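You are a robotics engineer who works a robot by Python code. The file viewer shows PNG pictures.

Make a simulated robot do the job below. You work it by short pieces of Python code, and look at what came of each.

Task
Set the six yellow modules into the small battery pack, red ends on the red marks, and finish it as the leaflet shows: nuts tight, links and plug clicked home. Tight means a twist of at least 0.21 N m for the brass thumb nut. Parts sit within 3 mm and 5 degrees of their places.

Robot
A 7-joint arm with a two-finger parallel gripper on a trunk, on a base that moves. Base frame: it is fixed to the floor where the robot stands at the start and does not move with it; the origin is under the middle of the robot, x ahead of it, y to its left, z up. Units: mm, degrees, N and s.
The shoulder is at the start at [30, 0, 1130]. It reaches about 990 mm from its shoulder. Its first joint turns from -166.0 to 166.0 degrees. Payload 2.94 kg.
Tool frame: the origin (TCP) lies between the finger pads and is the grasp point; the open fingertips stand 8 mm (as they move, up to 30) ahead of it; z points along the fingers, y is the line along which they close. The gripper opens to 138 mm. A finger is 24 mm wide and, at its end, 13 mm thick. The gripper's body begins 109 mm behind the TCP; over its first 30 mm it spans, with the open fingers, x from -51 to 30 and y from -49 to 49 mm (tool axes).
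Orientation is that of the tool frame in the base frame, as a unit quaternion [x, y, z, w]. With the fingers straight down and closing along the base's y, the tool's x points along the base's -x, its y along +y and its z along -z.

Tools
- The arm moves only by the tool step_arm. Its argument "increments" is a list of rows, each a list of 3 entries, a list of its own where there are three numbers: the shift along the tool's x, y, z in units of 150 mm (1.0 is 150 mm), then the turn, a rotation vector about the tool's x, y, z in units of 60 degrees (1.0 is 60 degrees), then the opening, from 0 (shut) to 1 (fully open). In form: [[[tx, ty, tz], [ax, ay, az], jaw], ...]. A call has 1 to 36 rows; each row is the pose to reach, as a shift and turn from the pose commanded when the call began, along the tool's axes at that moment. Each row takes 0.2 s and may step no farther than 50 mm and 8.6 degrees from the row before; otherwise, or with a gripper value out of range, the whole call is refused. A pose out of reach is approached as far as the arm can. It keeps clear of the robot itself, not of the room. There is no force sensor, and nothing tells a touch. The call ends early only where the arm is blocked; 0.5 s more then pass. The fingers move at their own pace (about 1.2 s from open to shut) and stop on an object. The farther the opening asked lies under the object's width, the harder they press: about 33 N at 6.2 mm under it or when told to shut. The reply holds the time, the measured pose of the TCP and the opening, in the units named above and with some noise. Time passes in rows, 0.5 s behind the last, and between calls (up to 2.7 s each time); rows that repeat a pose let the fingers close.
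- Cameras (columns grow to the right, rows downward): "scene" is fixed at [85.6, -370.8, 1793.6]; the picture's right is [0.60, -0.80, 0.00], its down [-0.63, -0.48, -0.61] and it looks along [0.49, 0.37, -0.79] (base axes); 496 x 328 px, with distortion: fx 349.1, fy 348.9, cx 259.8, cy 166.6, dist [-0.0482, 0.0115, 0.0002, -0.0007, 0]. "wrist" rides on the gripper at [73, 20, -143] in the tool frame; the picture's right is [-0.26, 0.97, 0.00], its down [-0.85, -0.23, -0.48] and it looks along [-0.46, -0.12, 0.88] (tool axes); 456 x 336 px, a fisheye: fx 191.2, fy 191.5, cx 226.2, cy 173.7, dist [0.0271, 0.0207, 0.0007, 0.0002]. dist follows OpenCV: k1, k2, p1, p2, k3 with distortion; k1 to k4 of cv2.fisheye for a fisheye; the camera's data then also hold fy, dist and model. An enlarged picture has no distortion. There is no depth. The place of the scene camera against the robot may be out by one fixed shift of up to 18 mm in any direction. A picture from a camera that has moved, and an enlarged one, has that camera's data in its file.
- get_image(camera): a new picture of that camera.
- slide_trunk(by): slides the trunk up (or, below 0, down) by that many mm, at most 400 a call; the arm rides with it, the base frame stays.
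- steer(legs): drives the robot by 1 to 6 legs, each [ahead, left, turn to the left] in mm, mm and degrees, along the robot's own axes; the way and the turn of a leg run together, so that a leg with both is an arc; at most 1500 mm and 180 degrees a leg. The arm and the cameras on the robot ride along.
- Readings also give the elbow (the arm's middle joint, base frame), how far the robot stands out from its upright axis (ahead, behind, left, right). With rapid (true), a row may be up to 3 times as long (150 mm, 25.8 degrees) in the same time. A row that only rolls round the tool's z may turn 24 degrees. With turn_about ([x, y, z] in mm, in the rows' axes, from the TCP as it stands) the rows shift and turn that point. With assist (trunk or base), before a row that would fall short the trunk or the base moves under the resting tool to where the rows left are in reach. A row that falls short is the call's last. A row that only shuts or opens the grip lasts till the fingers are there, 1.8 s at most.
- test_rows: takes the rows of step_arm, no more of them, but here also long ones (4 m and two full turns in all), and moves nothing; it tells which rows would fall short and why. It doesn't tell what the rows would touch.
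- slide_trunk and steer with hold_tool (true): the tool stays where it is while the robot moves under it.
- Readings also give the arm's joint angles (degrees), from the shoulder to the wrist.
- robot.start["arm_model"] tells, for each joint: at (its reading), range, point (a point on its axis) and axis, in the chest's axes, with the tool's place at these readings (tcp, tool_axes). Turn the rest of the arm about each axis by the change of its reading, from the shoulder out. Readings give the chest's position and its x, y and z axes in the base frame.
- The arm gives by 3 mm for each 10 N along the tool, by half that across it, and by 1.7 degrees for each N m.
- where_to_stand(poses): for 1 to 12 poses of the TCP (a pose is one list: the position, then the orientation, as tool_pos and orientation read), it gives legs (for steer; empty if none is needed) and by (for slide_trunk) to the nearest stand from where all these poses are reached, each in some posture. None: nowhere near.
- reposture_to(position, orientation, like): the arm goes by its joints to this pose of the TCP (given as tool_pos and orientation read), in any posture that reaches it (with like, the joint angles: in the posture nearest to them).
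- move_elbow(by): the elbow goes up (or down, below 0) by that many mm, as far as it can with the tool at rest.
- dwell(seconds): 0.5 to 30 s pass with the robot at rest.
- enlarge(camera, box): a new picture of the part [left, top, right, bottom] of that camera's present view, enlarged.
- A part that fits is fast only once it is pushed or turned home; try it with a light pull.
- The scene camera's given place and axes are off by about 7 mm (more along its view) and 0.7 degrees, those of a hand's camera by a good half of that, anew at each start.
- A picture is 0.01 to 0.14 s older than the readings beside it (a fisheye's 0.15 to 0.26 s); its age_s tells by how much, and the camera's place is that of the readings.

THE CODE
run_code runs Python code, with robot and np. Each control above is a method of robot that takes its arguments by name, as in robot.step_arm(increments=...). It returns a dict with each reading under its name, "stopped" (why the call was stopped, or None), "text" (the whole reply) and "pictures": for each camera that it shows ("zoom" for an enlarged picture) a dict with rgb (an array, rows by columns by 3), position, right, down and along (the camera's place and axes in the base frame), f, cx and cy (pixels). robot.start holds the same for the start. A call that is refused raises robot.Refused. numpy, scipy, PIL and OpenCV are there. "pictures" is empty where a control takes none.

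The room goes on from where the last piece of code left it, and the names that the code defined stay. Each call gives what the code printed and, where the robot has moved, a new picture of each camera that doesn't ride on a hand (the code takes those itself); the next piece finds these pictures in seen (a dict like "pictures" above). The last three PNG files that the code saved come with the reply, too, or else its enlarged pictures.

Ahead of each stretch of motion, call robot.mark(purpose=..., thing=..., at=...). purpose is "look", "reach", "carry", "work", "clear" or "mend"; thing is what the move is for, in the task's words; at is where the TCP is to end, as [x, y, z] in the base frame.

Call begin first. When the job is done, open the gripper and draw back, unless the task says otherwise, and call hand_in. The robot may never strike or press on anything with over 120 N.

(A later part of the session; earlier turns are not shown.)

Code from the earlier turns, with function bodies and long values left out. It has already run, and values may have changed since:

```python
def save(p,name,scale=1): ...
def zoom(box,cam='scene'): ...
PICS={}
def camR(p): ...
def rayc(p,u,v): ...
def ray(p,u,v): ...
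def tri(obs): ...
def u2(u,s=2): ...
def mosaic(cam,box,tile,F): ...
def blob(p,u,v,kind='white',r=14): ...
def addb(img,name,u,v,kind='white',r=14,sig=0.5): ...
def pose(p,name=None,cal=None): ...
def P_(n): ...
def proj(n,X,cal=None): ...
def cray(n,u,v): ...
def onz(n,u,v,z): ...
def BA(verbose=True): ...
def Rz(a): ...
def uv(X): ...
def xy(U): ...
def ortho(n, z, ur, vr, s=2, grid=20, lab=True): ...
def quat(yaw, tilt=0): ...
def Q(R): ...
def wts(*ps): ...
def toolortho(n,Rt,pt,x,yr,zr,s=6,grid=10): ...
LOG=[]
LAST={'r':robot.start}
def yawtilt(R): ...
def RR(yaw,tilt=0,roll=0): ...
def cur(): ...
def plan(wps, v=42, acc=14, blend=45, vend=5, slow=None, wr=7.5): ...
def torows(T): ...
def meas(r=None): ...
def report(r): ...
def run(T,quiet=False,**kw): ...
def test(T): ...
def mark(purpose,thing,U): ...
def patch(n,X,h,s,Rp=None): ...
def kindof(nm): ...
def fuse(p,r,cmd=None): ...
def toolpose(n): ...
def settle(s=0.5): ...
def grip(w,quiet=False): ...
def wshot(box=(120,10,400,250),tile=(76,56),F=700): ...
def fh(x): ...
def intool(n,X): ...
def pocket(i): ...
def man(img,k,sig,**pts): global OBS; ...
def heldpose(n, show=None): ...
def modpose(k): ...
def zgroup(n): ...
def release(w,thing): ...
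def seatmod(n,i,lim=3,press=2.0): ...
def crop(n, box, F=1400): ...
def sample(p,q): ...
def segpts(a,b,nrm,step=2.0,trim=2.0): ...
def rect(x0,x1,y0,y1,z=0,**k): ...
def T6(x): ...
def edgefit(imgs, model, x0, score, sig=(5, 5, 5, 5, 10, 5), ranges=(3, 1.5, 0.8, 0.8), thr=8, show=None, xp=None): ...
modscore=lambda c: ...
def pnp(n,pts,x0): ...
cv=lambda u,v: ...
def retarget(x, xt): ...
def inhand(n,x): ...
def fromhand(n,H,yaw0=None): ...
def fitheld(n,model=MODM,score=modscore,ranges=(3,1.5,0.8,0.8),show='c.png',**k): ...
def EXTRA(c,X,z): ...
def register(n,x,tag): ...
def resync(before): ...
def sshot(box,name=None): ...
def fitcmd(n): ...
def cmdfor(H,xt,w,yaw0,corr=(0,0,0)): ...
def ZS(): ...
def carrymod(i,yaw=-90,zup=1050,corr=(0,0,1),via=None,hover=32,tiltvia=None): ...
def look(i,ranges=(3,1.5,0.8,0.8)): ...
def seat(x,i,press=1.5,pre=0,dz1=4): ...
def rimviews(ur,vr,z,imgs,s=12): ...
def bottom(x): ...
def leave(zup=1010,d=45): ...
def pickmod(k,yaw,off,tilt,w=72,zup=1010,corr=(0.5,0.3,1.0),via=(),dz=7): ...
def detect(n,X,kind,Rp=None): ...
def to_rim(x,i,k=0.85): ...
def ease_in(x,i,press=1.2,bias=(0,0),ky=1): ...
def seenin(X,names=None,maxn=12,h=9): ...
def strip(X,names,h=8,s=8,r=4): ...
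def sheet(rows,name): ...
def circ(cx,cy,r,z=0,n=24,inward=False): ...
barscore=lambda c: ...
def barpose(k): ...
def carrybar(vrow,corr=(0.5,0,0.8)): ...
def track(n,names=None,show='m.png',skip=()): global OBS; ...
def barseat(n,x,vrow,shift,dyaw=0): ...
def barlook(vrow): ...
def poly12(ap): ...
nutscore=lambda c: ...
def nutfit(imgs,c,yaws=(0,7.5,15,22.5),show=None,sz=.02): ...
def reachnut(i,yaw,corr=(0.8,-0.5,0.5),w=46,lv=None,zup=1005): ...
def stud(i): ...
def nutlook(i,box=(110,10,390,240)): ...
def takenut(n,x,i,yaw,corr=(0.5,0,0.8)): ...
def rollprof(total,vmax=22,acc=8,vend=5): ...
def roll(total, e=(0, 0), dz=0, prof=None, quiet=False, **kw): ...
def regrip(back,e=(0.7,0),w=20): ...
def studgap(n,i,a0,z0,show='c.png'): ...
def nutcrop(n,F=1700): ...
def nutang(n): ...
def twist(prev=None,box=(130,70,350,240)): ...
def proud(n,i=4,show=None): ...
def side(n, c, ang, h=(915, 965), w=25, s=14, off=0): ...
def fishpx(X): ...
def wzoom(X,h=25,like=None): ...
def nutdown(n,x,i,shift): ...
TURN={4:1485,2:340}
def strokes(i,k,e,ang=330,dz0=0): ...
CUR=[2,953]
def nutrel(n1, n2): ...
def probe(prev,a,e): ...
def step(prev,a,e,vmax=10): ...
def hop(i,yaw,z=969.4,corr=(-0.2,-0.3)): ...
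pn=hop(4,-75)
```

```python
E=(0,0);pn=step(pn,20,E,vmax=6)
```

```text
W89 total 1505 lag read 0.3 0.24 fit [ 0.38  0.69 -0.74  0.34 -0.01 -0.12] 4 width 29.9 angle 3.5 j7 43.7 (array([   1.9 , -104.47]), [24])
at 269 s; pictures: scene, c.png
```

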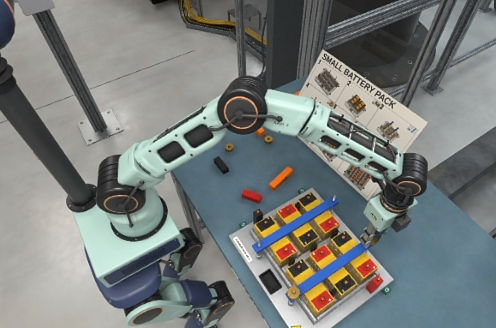

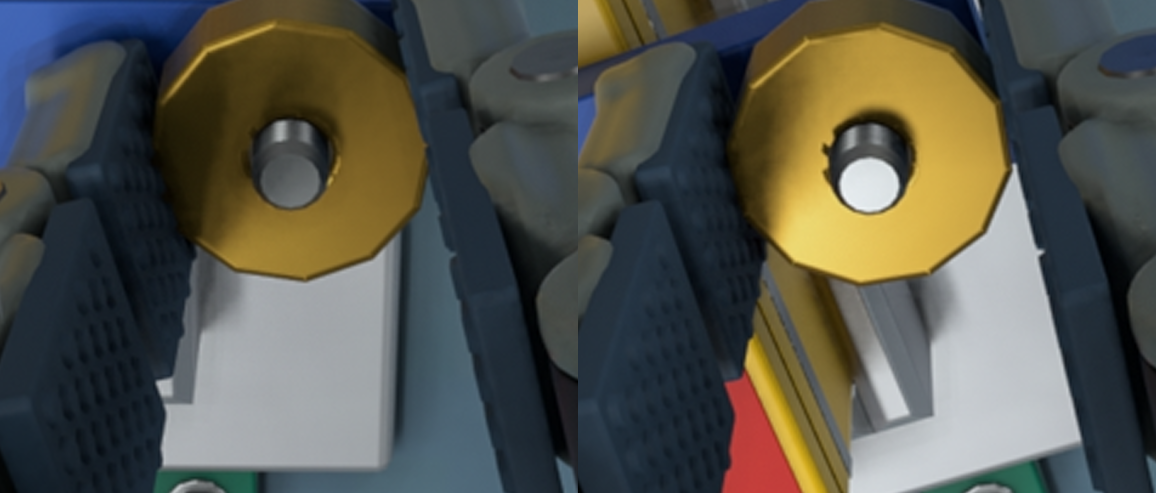

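```python
release(43,'brass thumb nut')
n,x,H=reachnut(2,82,corr=(1.0,-0.3,0.3),w=44,zup=1015)
```

```text
32 every row is in reach
t 277.2 meas [672.93 357.45 880.4   81.74   0.22   0.14  43.5 ] meas-cmd [-2.14  0.16 -0.12  0.09  0.22  0.14] J [-7.2, 39.3, 9.0, 98.7, -8.0, 42.8, -61.3] 
W90 fit-cmd [-2.24  0.4   0.15 -0.    0.26  0.16] nut [673.25 357.67 864.48  21.51  -0.     0.  ] [82] 0.6274595860964033 map [674.07 357.6  864.47  21.64  -0.    -0.  ] in hand [ 0.03 -0.47 16.19]
at 277 s; pictures: scene, c.png, a.png
```

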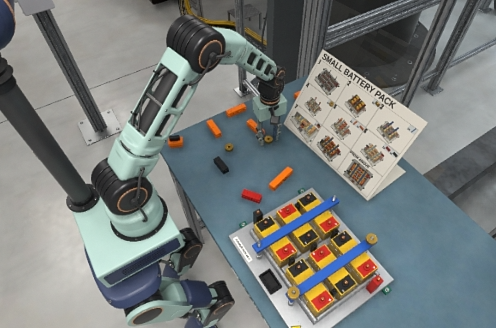

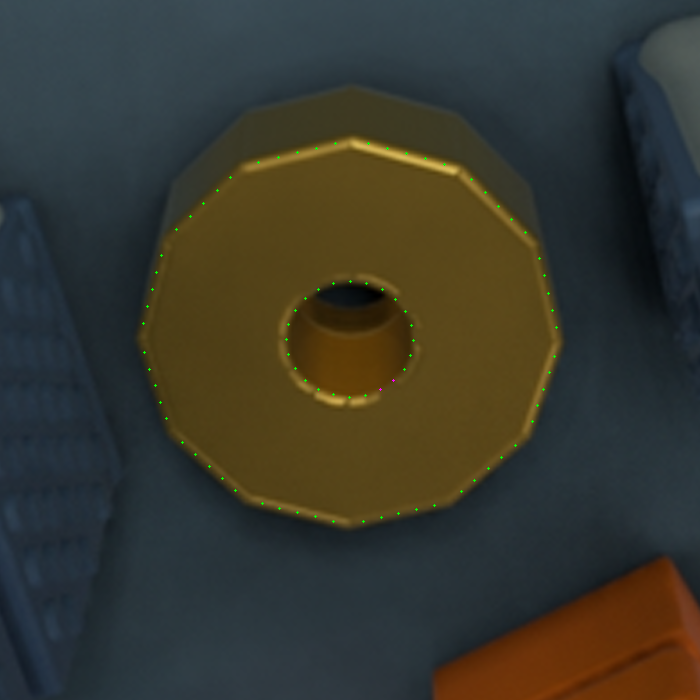

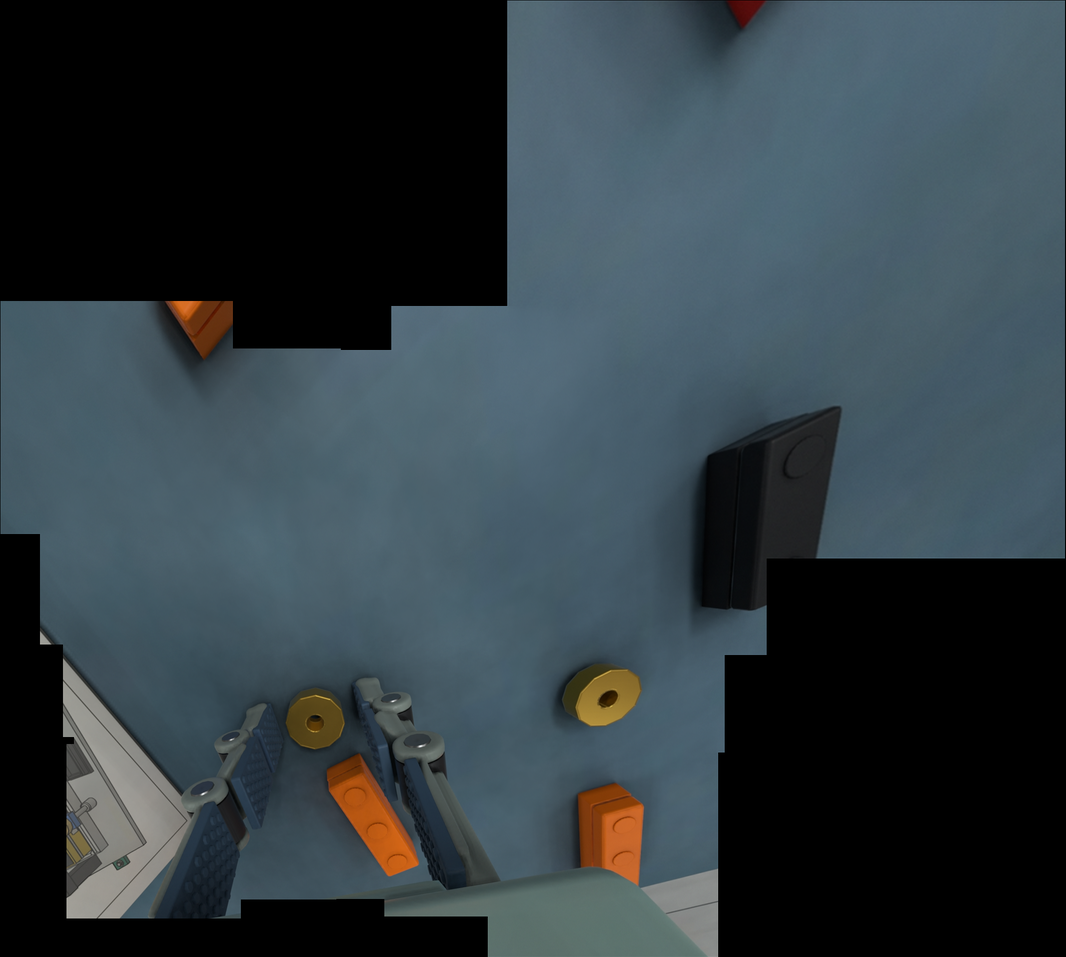

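```python
n,x=takenut(n,x,3,140,corr=(0.0,0.3,0.3))
```

```text
t 278.4 meas [673.03 357.49 880.4   81.74   0.16   0.04  28.1 ] meas-cmd [-2.04  0.19 -0.12  0.09  0.16  0.04] J [-7.2, 39.3, 9.0, 98.7, -8.0, 42.8, -61.3] 
in hand [ 0.19 -0.06 16.16] [77] 0.6231281715669832
16 every row is in reach
t 282.6 meas [663.62   9.   995.6  139.89   0.14   0.21  28.1 ] meas-cmd [-0.54  1.33  1.08 -0.11  0.14  0.21] J [35.3, 32.4, 14.8, 89.4, -9.2, 59.5, -157.5] 
W92 fit-cmd [-1.49  1.1   0.13 -0.19  0.18  0.15] nut [663.07   8.55 978.49  70.77   0.04  -0.06] [81] 0.41 moved in hand [ 0.31 -0.07  0.  ] [ 0.01 -0.    1.66] bottom-stud [-1.27  1.22  3.93]
at 283 s; pictures: scene, b.png, a.png, c.png
```

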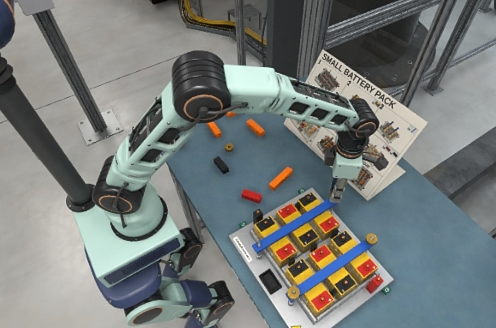

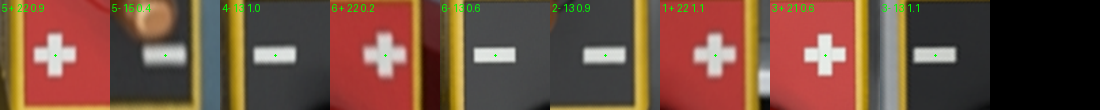

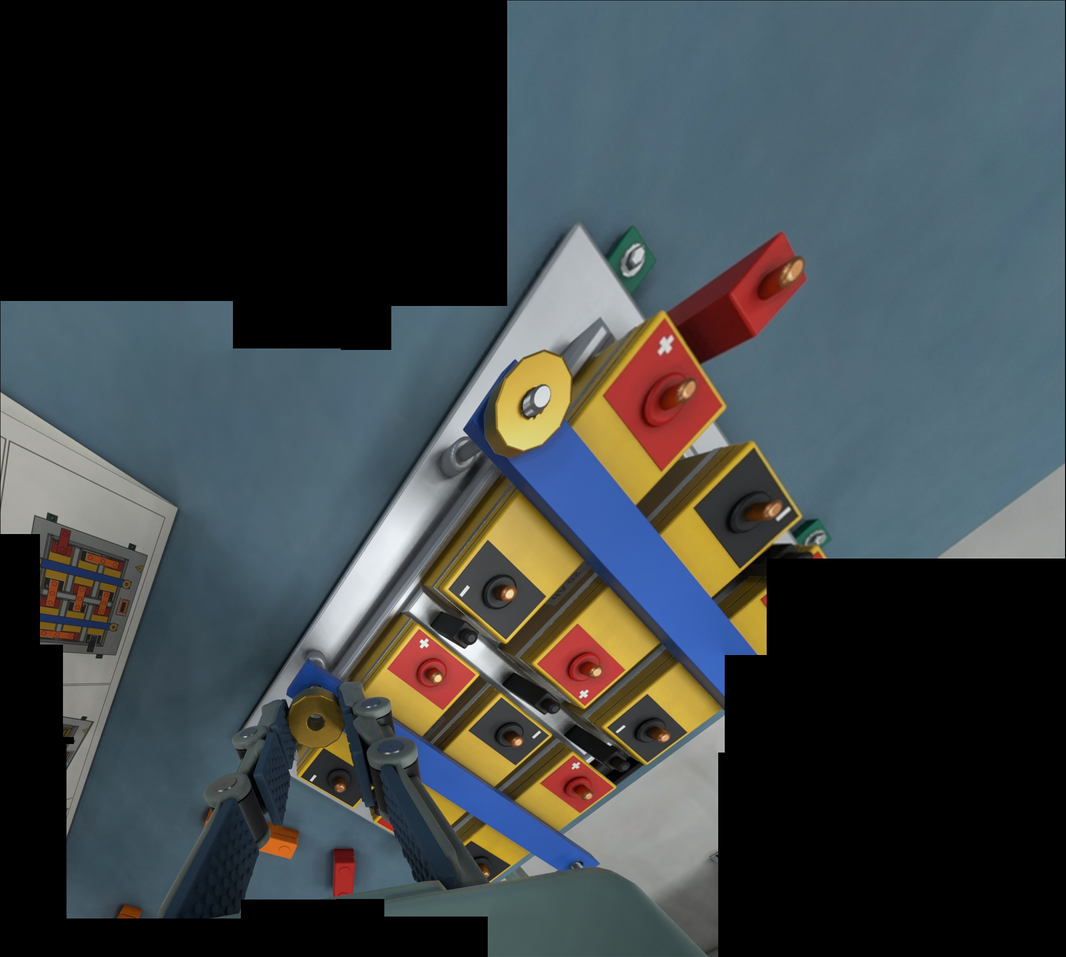

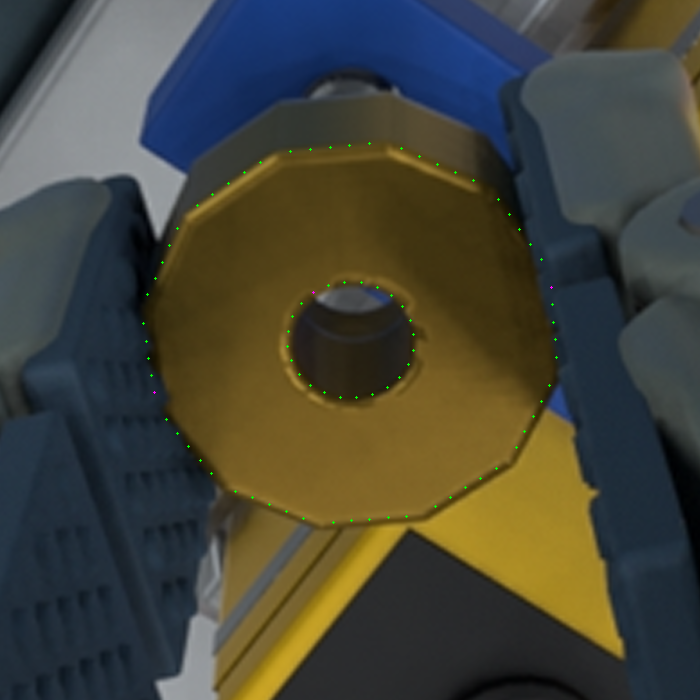

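```python
n,x=nutdown(n,x,3,(0.8,-0.8))
assert -18.2<x[2]-16-stud(3)[2]<-15.5
q=cur();test([np.r_[q[:3],q[3]-a,q[4:]] for a in rollprof(360)])
CUR=[3,956.5];mark('work','brass thumb nut',cur());p0=proud(n,3)
roll(360,e=(0.2,0),dz=0.3);n1=twist([n]);print(p0,proud(n1,3));TURN[3]=360
```

```text
t 283.6 meas [664.94   7.99 984.7  139.89   0.14   0.21  28.1 ] meas-cmd [-0.01  1.12  0.11 -0.11  0.14  0.21] J [35.1, 33.4, 14.6, 89.5, -9.5, 58.5, -157.4] 
t 284.9 meas [664.87   8.5  973.9  139.89   0.2    0.11  28.1 ] meas-cmd [-0.09  1.62  1.91 -0.11  0.2   0.11] J [35.1, 34.4, 14.5, 90.1, -9.8, 57.0, -157.2] 
W93 fit-cmd [-0.68  0.93  1.59 -0.17  0.13  0.17] nut [664.57   7.54 957.42  69.58   0.08  -0.11] [82] 0.41 moved in hand [ 0.23  0.02 -0.  ] [ 0.01 -0.01  2.88] bottom-stud [  0.22   0.18 -17.14]
19 every row is in reach
t 289.1 meas [ 664.46    7.28  971.9  -220.01    0.21   -0.14   28.1 ] meas-cmd [-0.5   0.41  0.21 -0.01  0.21 -0.14] J [-15.1, 51.0, -63.7, 90.4, 48.1, 69.7, 162.4] 
t 289.6 meas [ 664.46    7.28  971.9  -219.96    0.16   -0.04   28.1 ] meas-cmd [-0.5   0.41  0.21  0.04  0.16 -0.04] J [-15.0, 51.0, -63.7, 90.3, 48.0, 69.7, 162.3] 
W94 fit-cmd [-0.8   0.75  0.45 -0.05  0.16 -0.06] 4 marks nut angle in hand [ 0.76  8.5  14.1   0.4  -0.2 ]
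(array([   0.67, -131.27]), [24], 0.12) (array([   0.14, -126.54]), [24], 0.05)
at 290 s; pictures: scene, b.png, a.png, c.png
```

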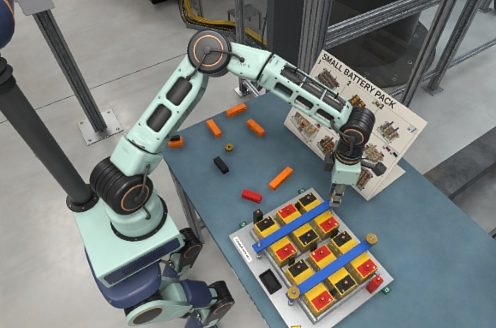

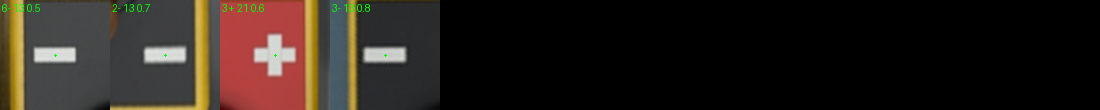

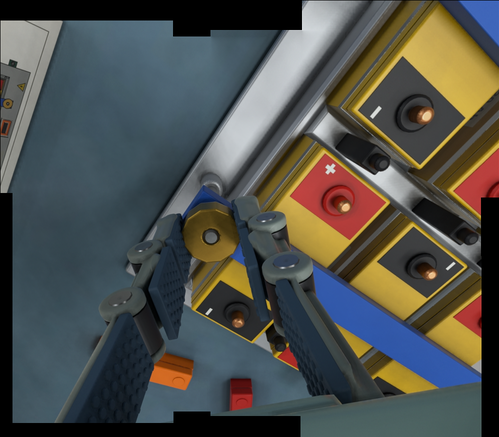

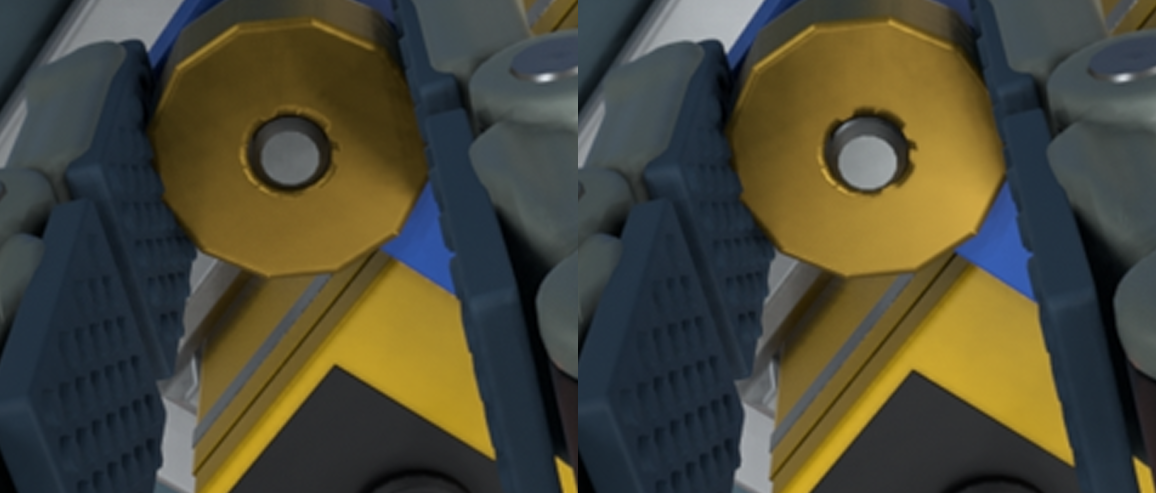

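```python
strokes(3,3,(0.1,0),ang=360,dz0=-0.6)
CUR=[3,952.7];n2=twist([n1]);print(proud(n2,3),TURN)
st=stud(1);z_=wzoom(xy(st-[0,0,15]),25,n2);save(side(z_,st,0,s=14),'b.png')
print(edgefit([z_],circ(0,0,5,n=36,inward=True),np.r_[st[:2],938,0,0,0],barscore,sig=(.3,.5,10,.01,.01,.01)))
```

```text
t 299.4 meas [ 665.21    7.56  969.6  -219.96   -0.04   -0.16   27.6 ] meas-cmd [ 0.25  0.68 -1.69  0.04 -0.04 -0.16] J [-15.2, 51.3, -64.0, 90.5, 48.5, 69.6, 161.9] 
t 309.3 meas [ 664.81    7.2   970.5  -219.96   -0.04   -0.16   27.8 ] meas-cmd [-0.15  0.32  0.21  0.04 -0.04 -0.16] J [-15.1, 51.2, -63.8, 90.6, 48.5, 69.5, 162.0] 
t 319.0 meas [ 665.74    7.85  968.9  -219.86   -0.2    -0.11   27.7 ] meas-cmd [ 0.78  0.98 -0.39  0.14 -0.2  -0.11] J [-15.3, 51.5, -64.2, 90.8, 49.0, 69.4, 161.5] 
t 319.5 meas [ 665.74    7.85  968.9  -219.86   -0.2    -0.11   27.7 ] meas-cmd [ 0.78  0.98 -0.39  0.14 -0.2  -0.11] J [-15.4, 51.5, -64.2, 90.8, 48.9, 69.4, 161.5] 
W95 fit-cmd [-0.21  0.39 -0.34  0.15 -0.16 -0.11] 4 marks nut angle in hand [ 0.76  8.   14.1   0.2  -0.4 ]
(array([   1.78, -106.79]), [24], 0.07) {4: 1505, 2: 1522, 3: 1440}
(array([408.5 ,   5.52, 938.  ,   0.  ,   0.  ,   0.  ]), [0], nan)
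at 319 s; pictures: scene, c.png, b.png
```

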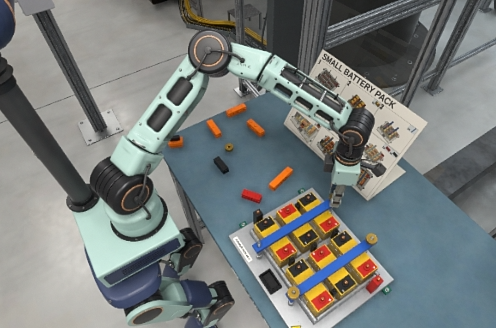

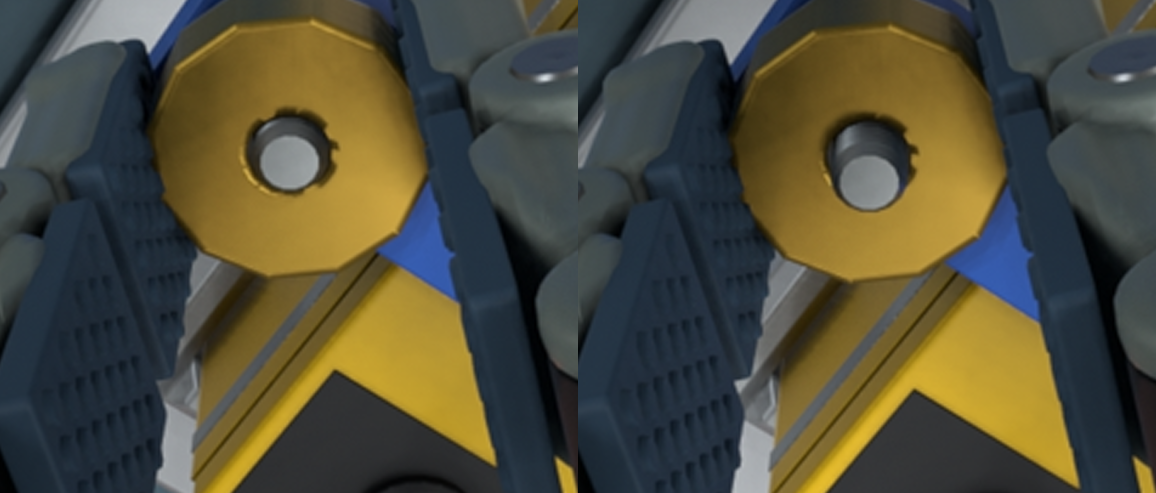

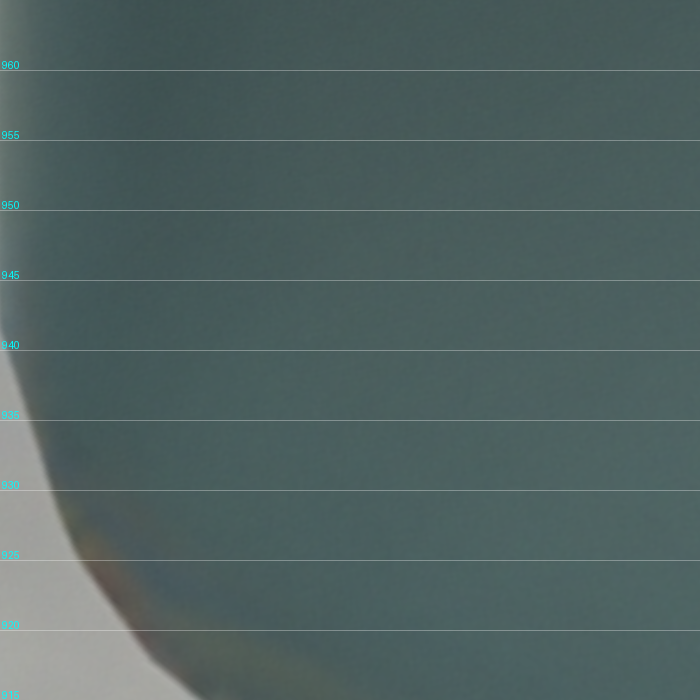

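```python
release(43,'brass thumb nut')
n,x,H=reachnut(1,-51,corr=(1.2,-0.3,0.5),w=46,zup=1015)
s=sshot((245,180,385,315));save(PICS[s],'b.png')
```

```text
31 every row is in reach
t 327.1 meas [536.77 400.18 880.1  -50.73  -0.19  -0.13  46.1 ] meas-cmd [-1.94 -0.42 -0.62  0.26 -0.19 -0.13] J [-49.8, 29.8, -29.1, 122.8, 26.1, 33.5, 52.9] 
W97 fit-cmd [-2.06 -0.38 -0.78  0.15 -0.   -0.08] nut [537.63 401.09 865.05   9.06  -0.    -0.  ] [79] 0.28865892999035186 map [537.52 400.91 865.04   9.    -0.     0.  ] in hand [ 0.06  1.33 14.89]
at 327 s; pictures: scene, c.png, a.png, b.png
```

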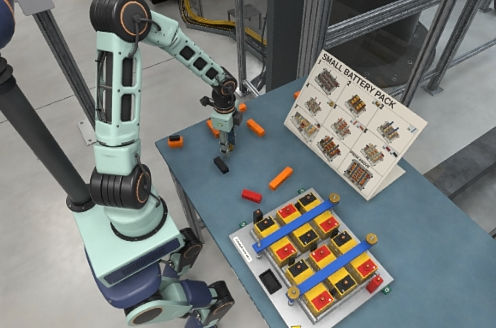

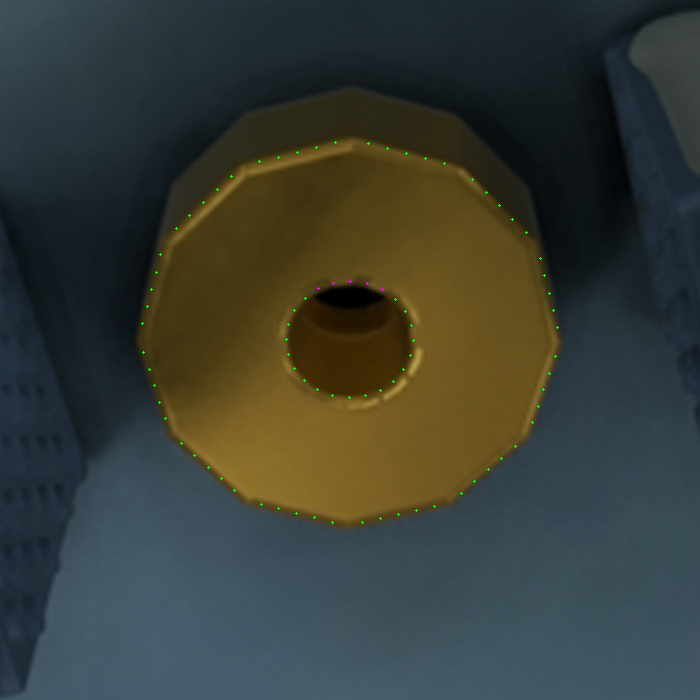

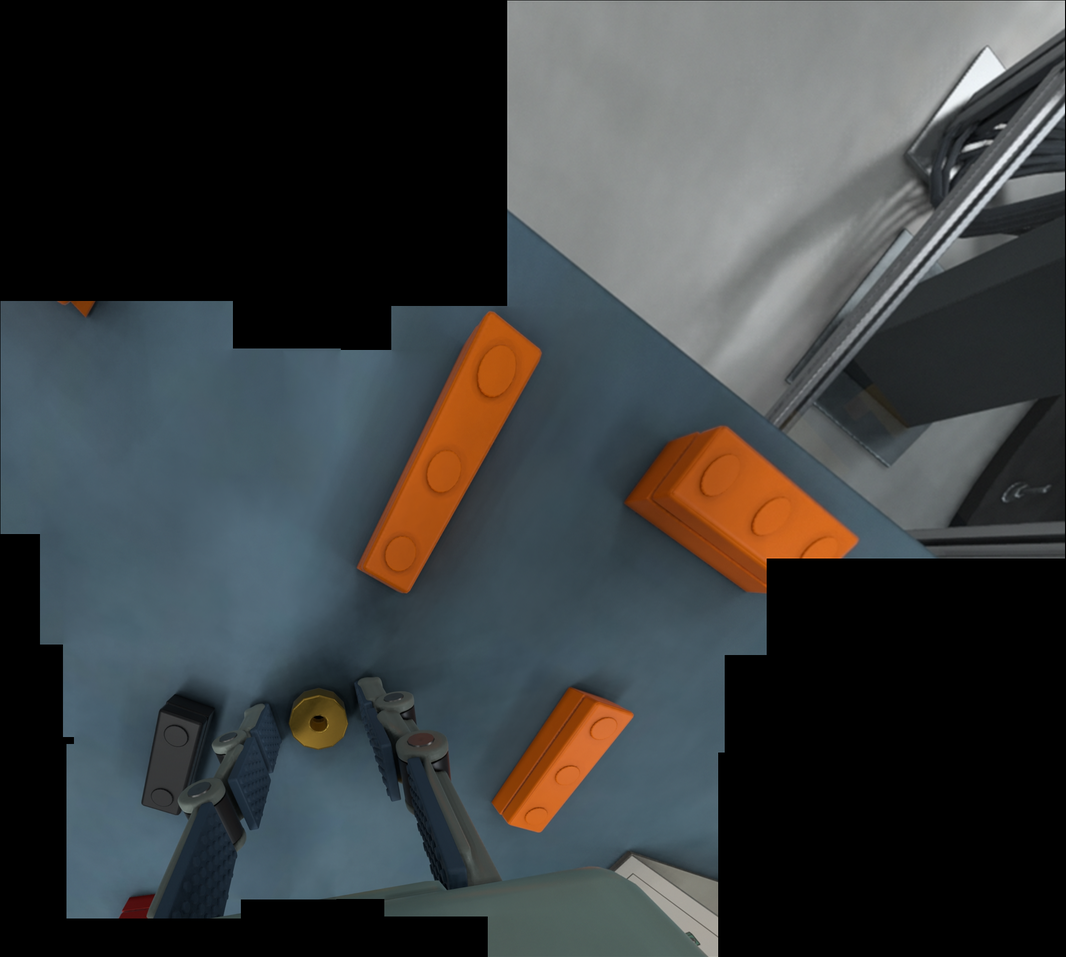

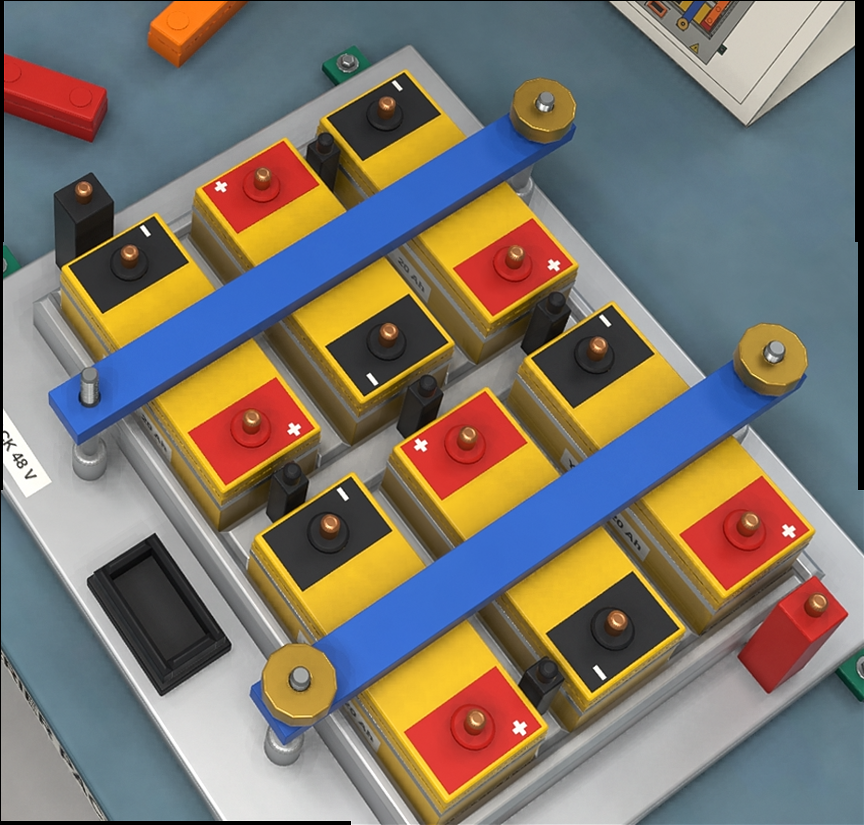

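```python
n,x=takenut(n,x,1,120,corr=(0.2,0.0,0.6))
```

```text
t 327.8 meas [536.87 400.22 880.2  -50.73  -0.19  -0.13  30.  ] meas-cmd [-1.85 -0.39 -0.52  0.26 -0.19 -0.13] J [-49.8, 29.8, -29.1, 122.8, 26.1, 33.5, 53.0] 
in hand [ 0.09  0.05 14.95] [74] 0.4048146935058731
30 every row is in reach
t 334.8 meas [406.92   6.31 993.2  120.03  -0.15   0.18  30.  ] meas-cmd [-1.77  0.69 -0.4   0.03 -0.15  0.18] J [-56.8, -26.1, -89.3, 132.4, -33.8, 53.0, -130.3] 
W100 fit-cmd [-1.8  -0.07 -0.37 -0.02 -0.17  0.17] nut [407.01   5.4  978.28 180.98  -0.14   0.27] [82] 0.37 moved in hand [ 0.06 -0.11  0.  ] [ 0.   0.  -1.2] bottom-stud [-1.52 -0.21  3.74]
at 335 s; pictures: scene, b.png, a.png, c.png
```

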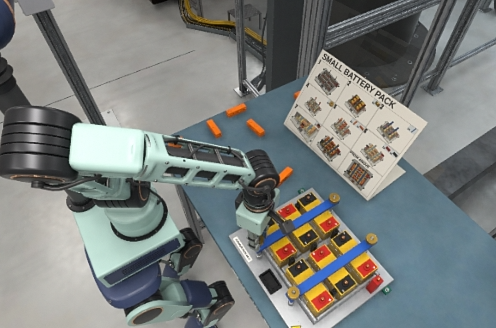

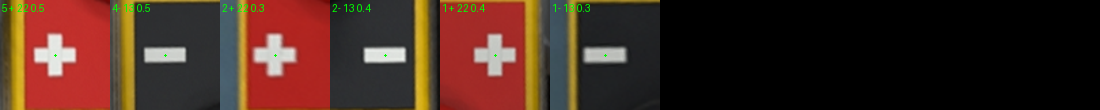

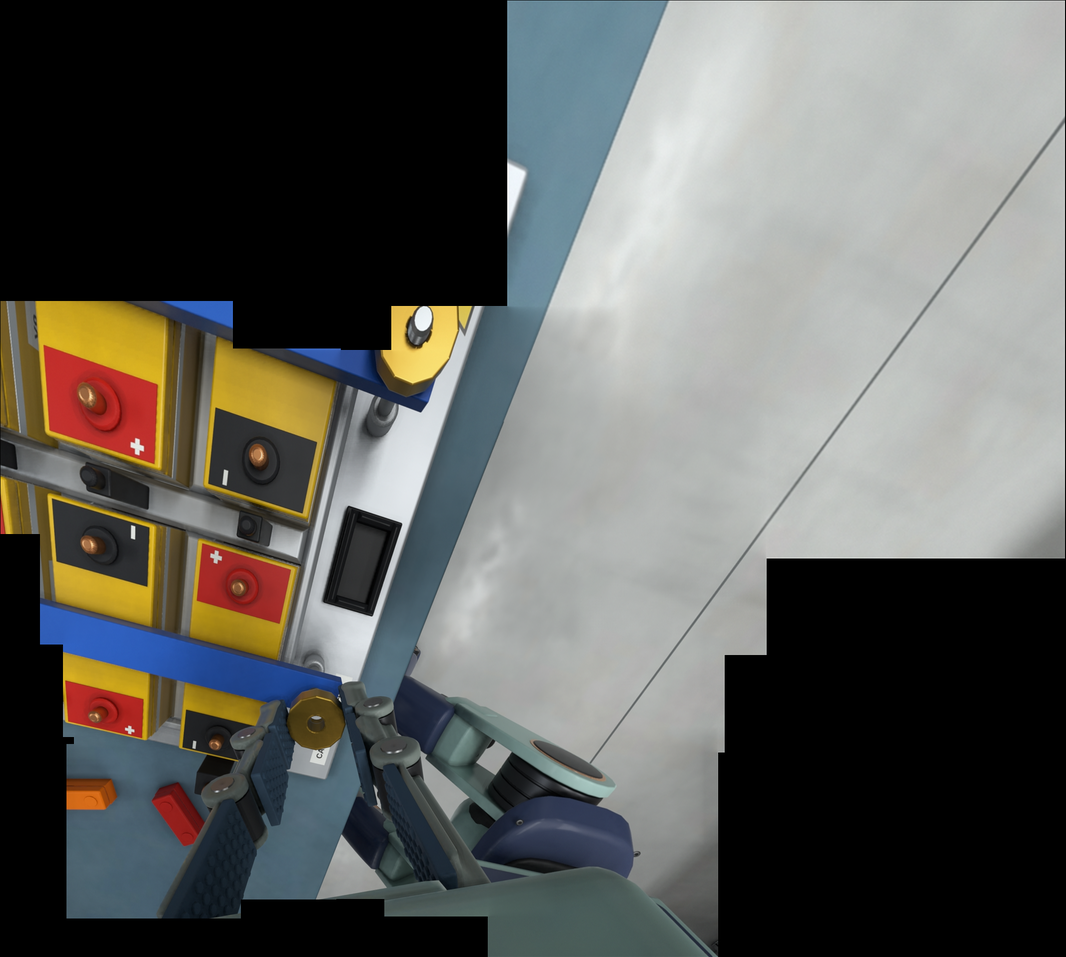

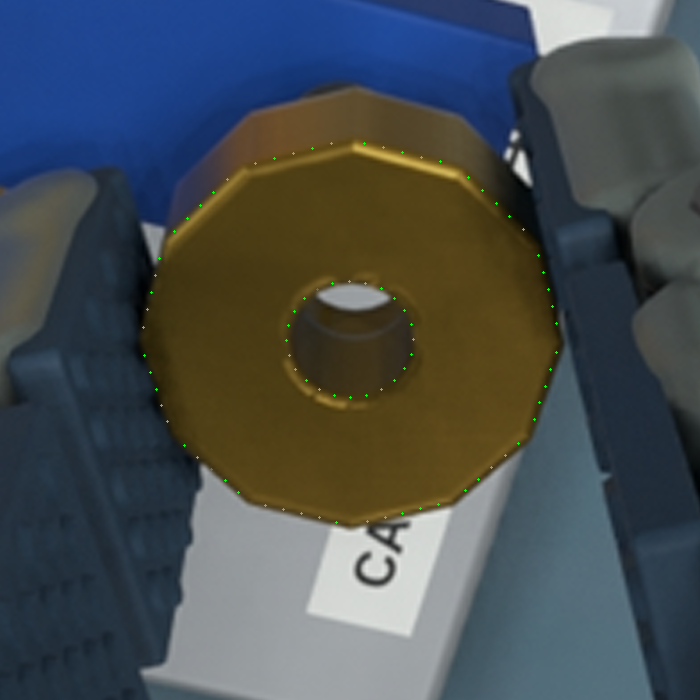

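```python
import inspect
print(np.round(cur(),2))
print(n,np.round(x,2),TURN,CUR)
```

```text
[408.7    5.63 993.6  120.     0.     0.    20.  ]
W100 [407.01   5.4  978.28 180.98  -0.14   0.27] {4: 1505, 2: 1522, 3: 1440} [3, 952.7]
at 335 s; pictures: none, as the robot has not moved
```

```python
am=robot.start['arm_model'];print([j['range'] for j in am['joints']] if 'joints' in am else am)
print(LAST['r']['text'])
q=cur()
for ang in (270,290,300,315):
    T=np.array([np.r_[q[:2],972,q[3]-a,0,0,20] for a in np.linspace(0,ang,36)])
    test(T)
print(stud(1),fitcmd(n))
```

```text
{'at': [-41.81, 3.8, 0.11, 92.84, -0.01, 83.36, 41.92], 'range': [[-164.0, 164.0], [-84.0, 118.0], [-147.0, 147.0], [2.0, 147.0], [-164.0, 164.0], [-115.0, 115.0], [-172.0, 172.0]], 'point': [[30.0, 0.0, -140.0], [30.0, 0.0, 0.0], [35.3, 4.8, 107.8], [73.2, 38.7, 356.9], [158.9, 115.7, 378.0], [334.8, 273.6, 350.4], [334.8, 273.6, 280.4]], 'axis': [[0.0, 0.0, -1.0], [-0.6667, 0.7453, 0.0], [0.0494, 0.0442, 0.9978], [-0.6681, 0.7441, 0.0001], [0.7391, 0.6636, -0.1157], [-0.6681, 0.7441, -0.0001], [0.0, -0.0001, -1.0]], 'slides': [False, False, False, False, False, False, False], 'tcp': [334.8, 273.6, 78.4], 'tool_axes': [[-1.0, 0.0, 0.0], [0.0, 1.0, -0.0001], [0.0, -0.0001, -1.0]]}
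t: 334.8
tool_pos: [384.8, -132.5, 993.2]
orientation: [0.767, -0.642, 0.0, 0.002]
grip_width: 30.0
joint angles: [-56.8, -26.1, -89.3, 132.4, -33.8, 53.0, -130.3]
elbow: [138.5, 35.5, 1452.0]
trunk travel left (down, up): [-350.0, 104.0]
robot x, y, heading: [215.1, 166.3, -19.5]
stands out: [316.0, 283.0, 283.0, 319.0]
chest position: [214.0, 166.4, 1130.1]
chest axes: [[0.9423, -0.3349, 0.0], [0.3349, 0.9423, 0.0], [0.0, 0.0, 1.0]]
36 every row is in reach
36 every row is in reach
36 every row is in reach
36 every row is in reach
[408.49   5.54 958.55] [-1.8  -0.07 -0.37 -0.02 -0.17  0.17]
at 335 s; pictures: scene
```

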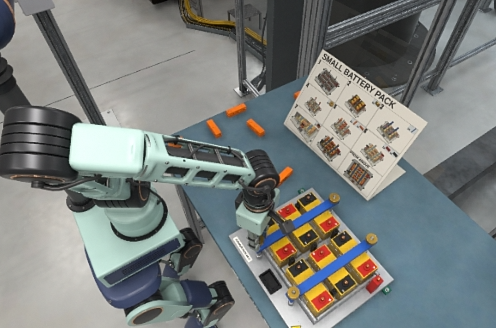

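```python
mark('carry','brass thumb nut',np.r_[stud(1)[:2],971.5])
n,x=nutdown(n,x,1,(1.0,0.12))
```

```text
t 336.1 meas [408.14   5.58 984.4  120.03  -0.15   0.18  30.  ] meas-cmd [-1.55 -0.16  0.54  0.03 -0.15  0.18] J [-59.1, -26.4, -91.9, 132.9, -34.8, 51.6, -129.4] 
t 337.5 meas [408.38   6.1  973.4  120.12  -0.16   0.01  30.  ] meas-cmd [-1.31  0.35  2.14  0.12 -0.16  0.01] J [-62.1, -27.0, -95.3, 133.5, -36.4, 49.9, -128.2] 
W101 fit-cmd [-1.12 -0.02  1.88 -0.03 -0.16  0.14] nut [408.66   5.51 958.19 180.34  -0.11   0.24] [82] 0.38 moved in hand [ 0.1  -0.05  0.  ] [ 0.    0.   -0.56] bottom-stud [  0.15  -0.1  -16.36]
at 338 s; pictures: scene, b.png, a.png, c.png
```

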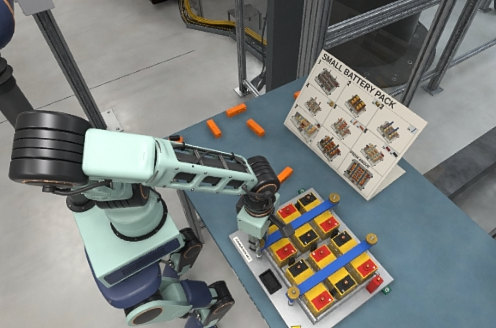

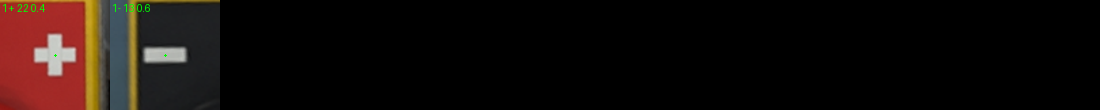

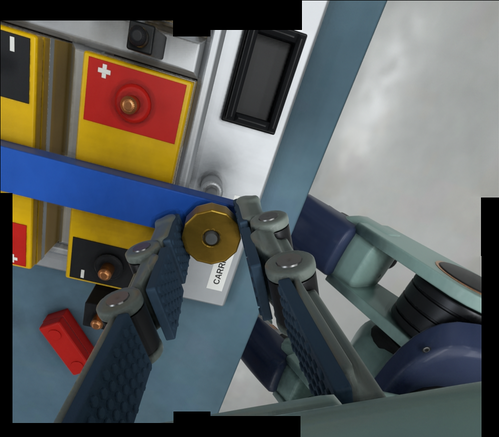

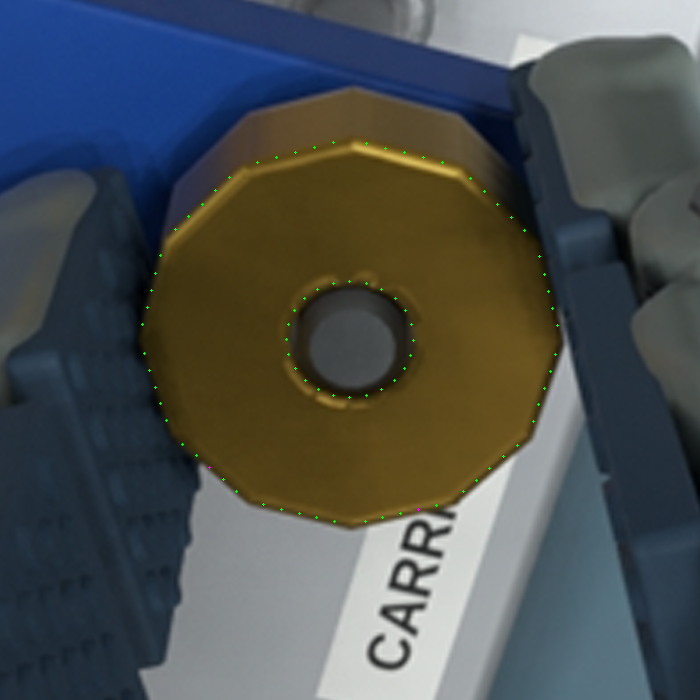

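```python
CUR[0]=1;CUR[1]=956.5;e=(-0.1,0)
mark('work','brass thumb nut',cur())
roll(292.5,e=e,dz=0.3);TURN[1]=292.5
strokes(1,1,e,ang=292.5,dz0=-0.6)
report(LAST['r'])
strokes(1,2,e,ang=315)
CUR[1]=954
pn=twist();print(TURN,proud(pn,1),cur())
```

```text
t 340.9 meas [ 407.46    5.12  972.1  -172.4     0.13   -0.1    30.  ] meas-cmd [-2.29 -0.72  1.14  0.1   0.13 -0.1 ] J [-83.7, -9.3, -124.9, 133.3, -11.5, 42.1, 139.8] 
t 349.1 meas [ 408.67    6.2   969.7  -172.51    0.01   -0.11   27.5 ] meas-cmd [-1.08  0.35 -1.05 -0.01  0.01 -0.11] J [-81.9, -9.7, -123.0, 133.7, -12.3, 41.6, 140.5] 
t 349.1 meas [ 408.67    6.2   969.7  -172.51    0.01   -0.11   27.5 ] meas-cmd [-1.08  0.35 -1.05 -0.01  0.01 -0.11] J [-81.9, -9.7, -123.0, 133.7, -12.3, 41.6, 140.5] 
t 358.0 meas [ 409.02    6.11  969.9  -172.17   -0.11   -0.01   27.5 ] meas-cmd [-0.73  0.27  0.03  0.33 -0.11 -0.01] J [-84.7, -9.4, -125.9, 133.7, -11.6, 41.2, 139.7] 
t 366.7 meas [ 409.19    4.47  969.   -172.74   -0.24    0.09   27.5 ] meas-cmd [-0.56 -1.37  0.   -0.24 -0.24  0.09] J [-84.4, -9.2, -125.8, 133.7, -11.3, 41.2, 139.7] 
t 367.2 meas [ 409.19    4.47  969.   -172.74   -0.24    0.09   27.5 ] meas-cmd [-0.56 -1.37  0.   -0.24 -0.24  0.09] J [-84.4, -9.2, -125.8, 133.7, -11.3, 41.2, 139.8] 
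W102 fit-cmd [-0.88 -0.16  0.39 -0.27 -0.15  0.03] 3 marks nut angle in hand [ 0.73 22.   14.3   0.4   0.  ]
{4: 1505, 2: 1522, 3: 1440, 1: 1215.0} (array([   2.67, -106.63]), [24], 0.06) [ 409.75    5.85  969.   -172.5    -0.      0.     20.  ]
at 367 s; pictures: scene, c.png
```

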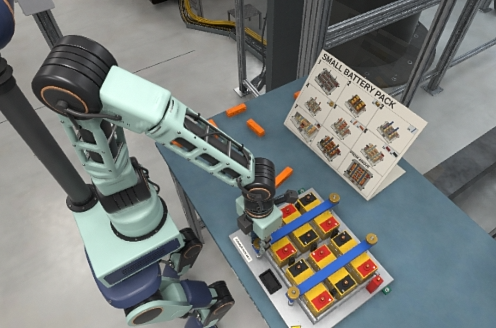

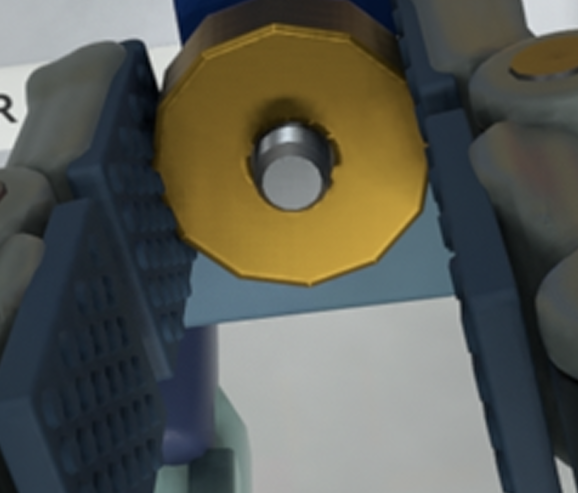

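```python
grip(41,quiet=True);roll(-315,e=e,vmax=23.5,acc=10,vend=8,quiet=True);grip(20,quiet=True)
roll(240,e=e,dz=0.0,quiet=True);TURN[1]+=240;CUR[1]=952.9
pn=step(pn,35,e)
```

```text
W103 total 1490.0 lag read 0.99 0.74 fit [-0.8   0.22 -0.94  0.64 -0.19  0.13] 3 width 28.1 angle 6.5 j7 101.9 (array([  3.58, -99.32]), [24])
at 377 s; pictures: scene, c.png
```

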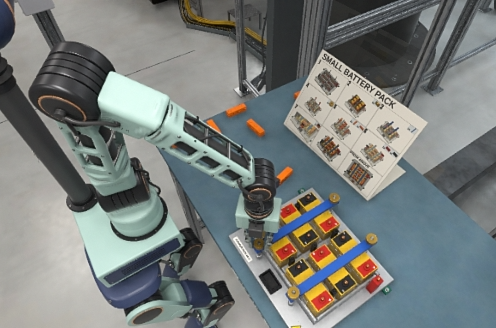

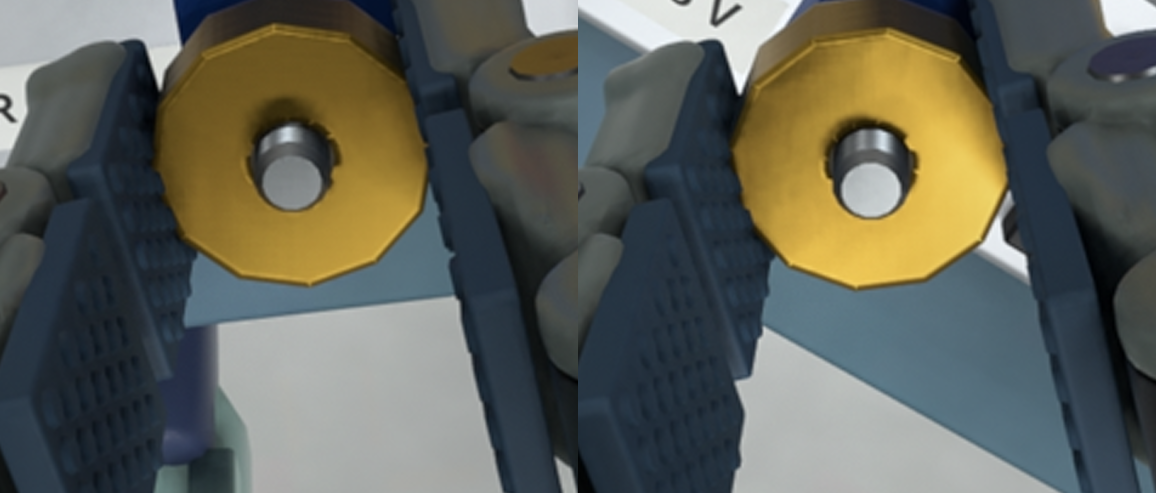

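```python
pn=step(pn,12,e,vmax=6)
```

```text
W104 total 1502.0 lag read 1.41 1.18 fit [-0.65  0.05 -0.97  1.16  0.07  0.02] 3 width 28.1 angle 4.5 j7 113.1 (array([   3.29, -100.15]), [24])
at 379 s; pictures: scene, c.png
```

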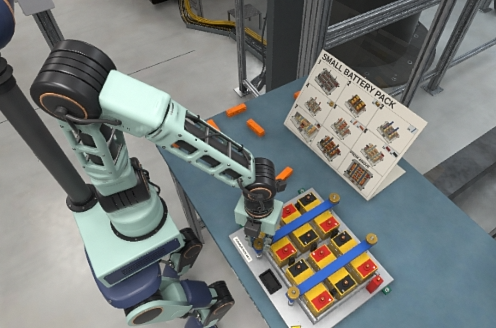

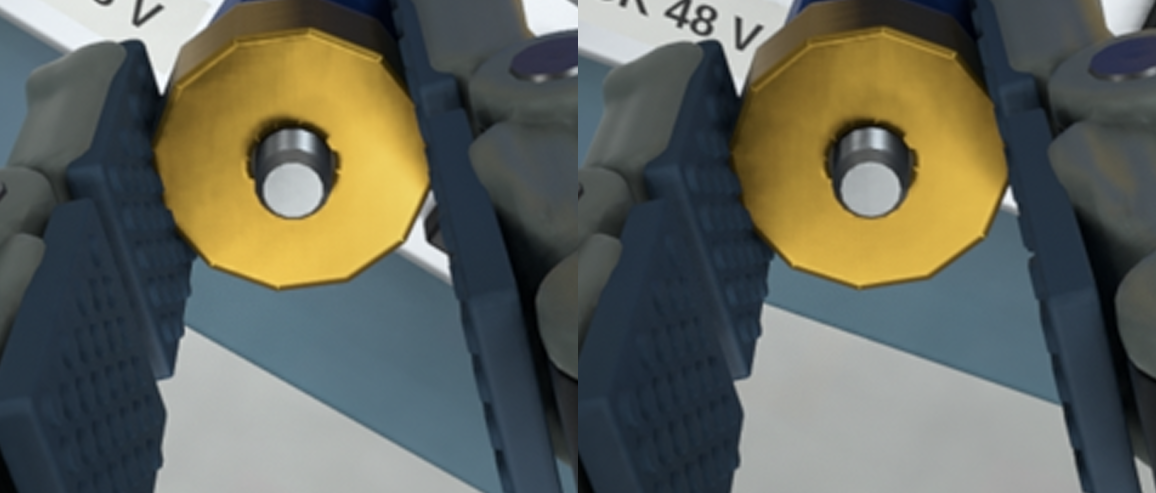

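```python
print(LAST['r']['text']);print(cur())
for q,r in LOG[-45::3]: print(np.round(q,0),r['joint angles'],r['elbow'])
st=stud(3);q=cur();tgt=np.r_[st[0]-.2,st[1]-.3,969.4,-40,0,0,43]
T=plan([np.r_[q[:2],1010,q[3:]],np.r_[tgt[:2],1010,tgt[3:]],tgt],blend=[16,16],slow=(15,8),vend=3);test(T)
T=plan([np.r_[q[:2],1010,q[3:]],np.r_[tgt[:2],1010,tgt[3:]],tgt,np.r_[615,193,1000,0,0,0,43],np.r_[670,437,900,0,0,0,43]],blend=16,slow=(15,8),vend=3);test(T)
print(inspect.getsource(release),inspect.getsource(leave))
```

```text
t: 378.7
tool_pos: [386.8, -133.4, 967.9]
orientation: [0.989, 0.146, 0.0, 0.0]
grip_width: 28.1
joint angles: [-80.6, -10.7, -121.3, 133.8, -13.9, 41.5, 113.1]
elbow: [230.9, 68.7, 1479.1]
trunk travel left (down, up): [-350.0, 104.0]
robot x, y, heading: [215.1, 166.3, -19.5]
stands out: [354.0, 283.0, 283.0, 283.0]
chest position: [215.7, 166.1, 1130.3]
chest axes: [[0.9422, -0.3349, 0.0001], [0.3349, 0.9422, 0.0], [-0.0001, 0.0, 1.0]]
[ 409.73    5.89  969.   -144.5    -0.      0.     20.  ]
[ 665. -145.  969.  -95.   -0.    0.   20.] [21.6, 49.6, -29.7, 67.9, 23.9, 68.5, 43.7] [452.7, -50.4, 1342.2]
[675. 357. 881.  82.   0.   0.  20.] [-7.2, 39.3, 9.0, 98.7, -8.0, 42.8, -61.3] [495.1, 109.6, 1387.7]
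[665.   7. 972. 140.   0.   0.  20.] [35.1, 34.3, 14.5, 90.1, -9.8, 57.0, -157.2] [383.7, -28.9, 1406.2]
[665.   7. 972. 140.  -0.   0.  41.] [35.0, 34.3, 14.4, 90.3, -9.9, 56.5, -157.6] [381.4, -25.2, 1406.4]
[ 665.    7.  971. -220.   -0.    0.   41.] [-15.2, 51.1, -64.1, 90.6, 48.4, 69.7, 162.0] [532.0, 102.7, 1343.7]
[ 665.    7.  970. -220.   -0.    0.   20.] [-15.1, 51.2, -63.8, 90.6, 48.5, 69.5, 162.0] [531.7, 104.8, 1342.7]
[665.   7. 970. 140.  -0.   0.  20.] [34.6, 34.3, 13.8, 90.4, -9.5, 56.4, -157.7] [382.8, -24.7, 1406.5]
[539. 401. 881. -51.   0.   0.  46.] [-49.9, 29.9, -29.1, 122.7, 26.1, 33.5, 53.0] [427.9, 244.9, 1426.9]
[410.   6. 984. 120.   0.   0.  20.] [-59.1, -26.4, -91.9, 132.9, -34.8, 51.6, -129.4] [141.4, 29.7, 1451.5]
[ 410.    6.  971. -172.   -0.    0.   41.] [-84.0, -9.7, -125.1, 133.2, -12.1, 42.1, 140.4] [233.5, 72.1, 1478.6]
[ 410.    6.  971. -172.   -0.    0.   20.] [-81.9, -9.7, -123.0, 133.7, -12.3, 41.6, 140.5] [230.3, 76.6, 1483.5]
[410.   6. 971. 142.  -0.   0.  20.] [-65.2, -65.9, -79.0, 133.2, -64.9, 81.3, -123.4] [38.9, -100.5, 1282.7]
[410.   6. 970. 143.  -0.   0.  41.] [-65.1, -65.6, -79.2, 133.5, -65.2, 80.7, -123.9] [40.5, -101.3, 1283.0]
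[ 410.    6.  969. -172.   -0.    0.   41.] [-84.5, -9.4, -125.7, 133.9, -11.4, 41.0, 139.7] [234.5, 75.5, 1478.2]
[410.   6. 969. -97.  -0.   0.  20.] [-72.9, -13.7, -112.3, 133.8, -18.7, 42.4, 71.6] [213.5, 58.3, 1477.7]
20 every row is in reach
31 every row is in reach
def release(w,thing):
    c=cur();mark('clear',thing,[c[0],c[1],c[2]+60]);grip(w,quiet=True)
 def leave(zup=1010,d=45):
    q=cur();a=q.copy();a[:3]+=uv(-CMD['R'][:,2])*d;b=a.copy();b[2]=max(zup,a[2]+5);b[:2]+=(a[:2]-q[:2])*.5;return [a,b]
at 379 s; pictures: scene
```

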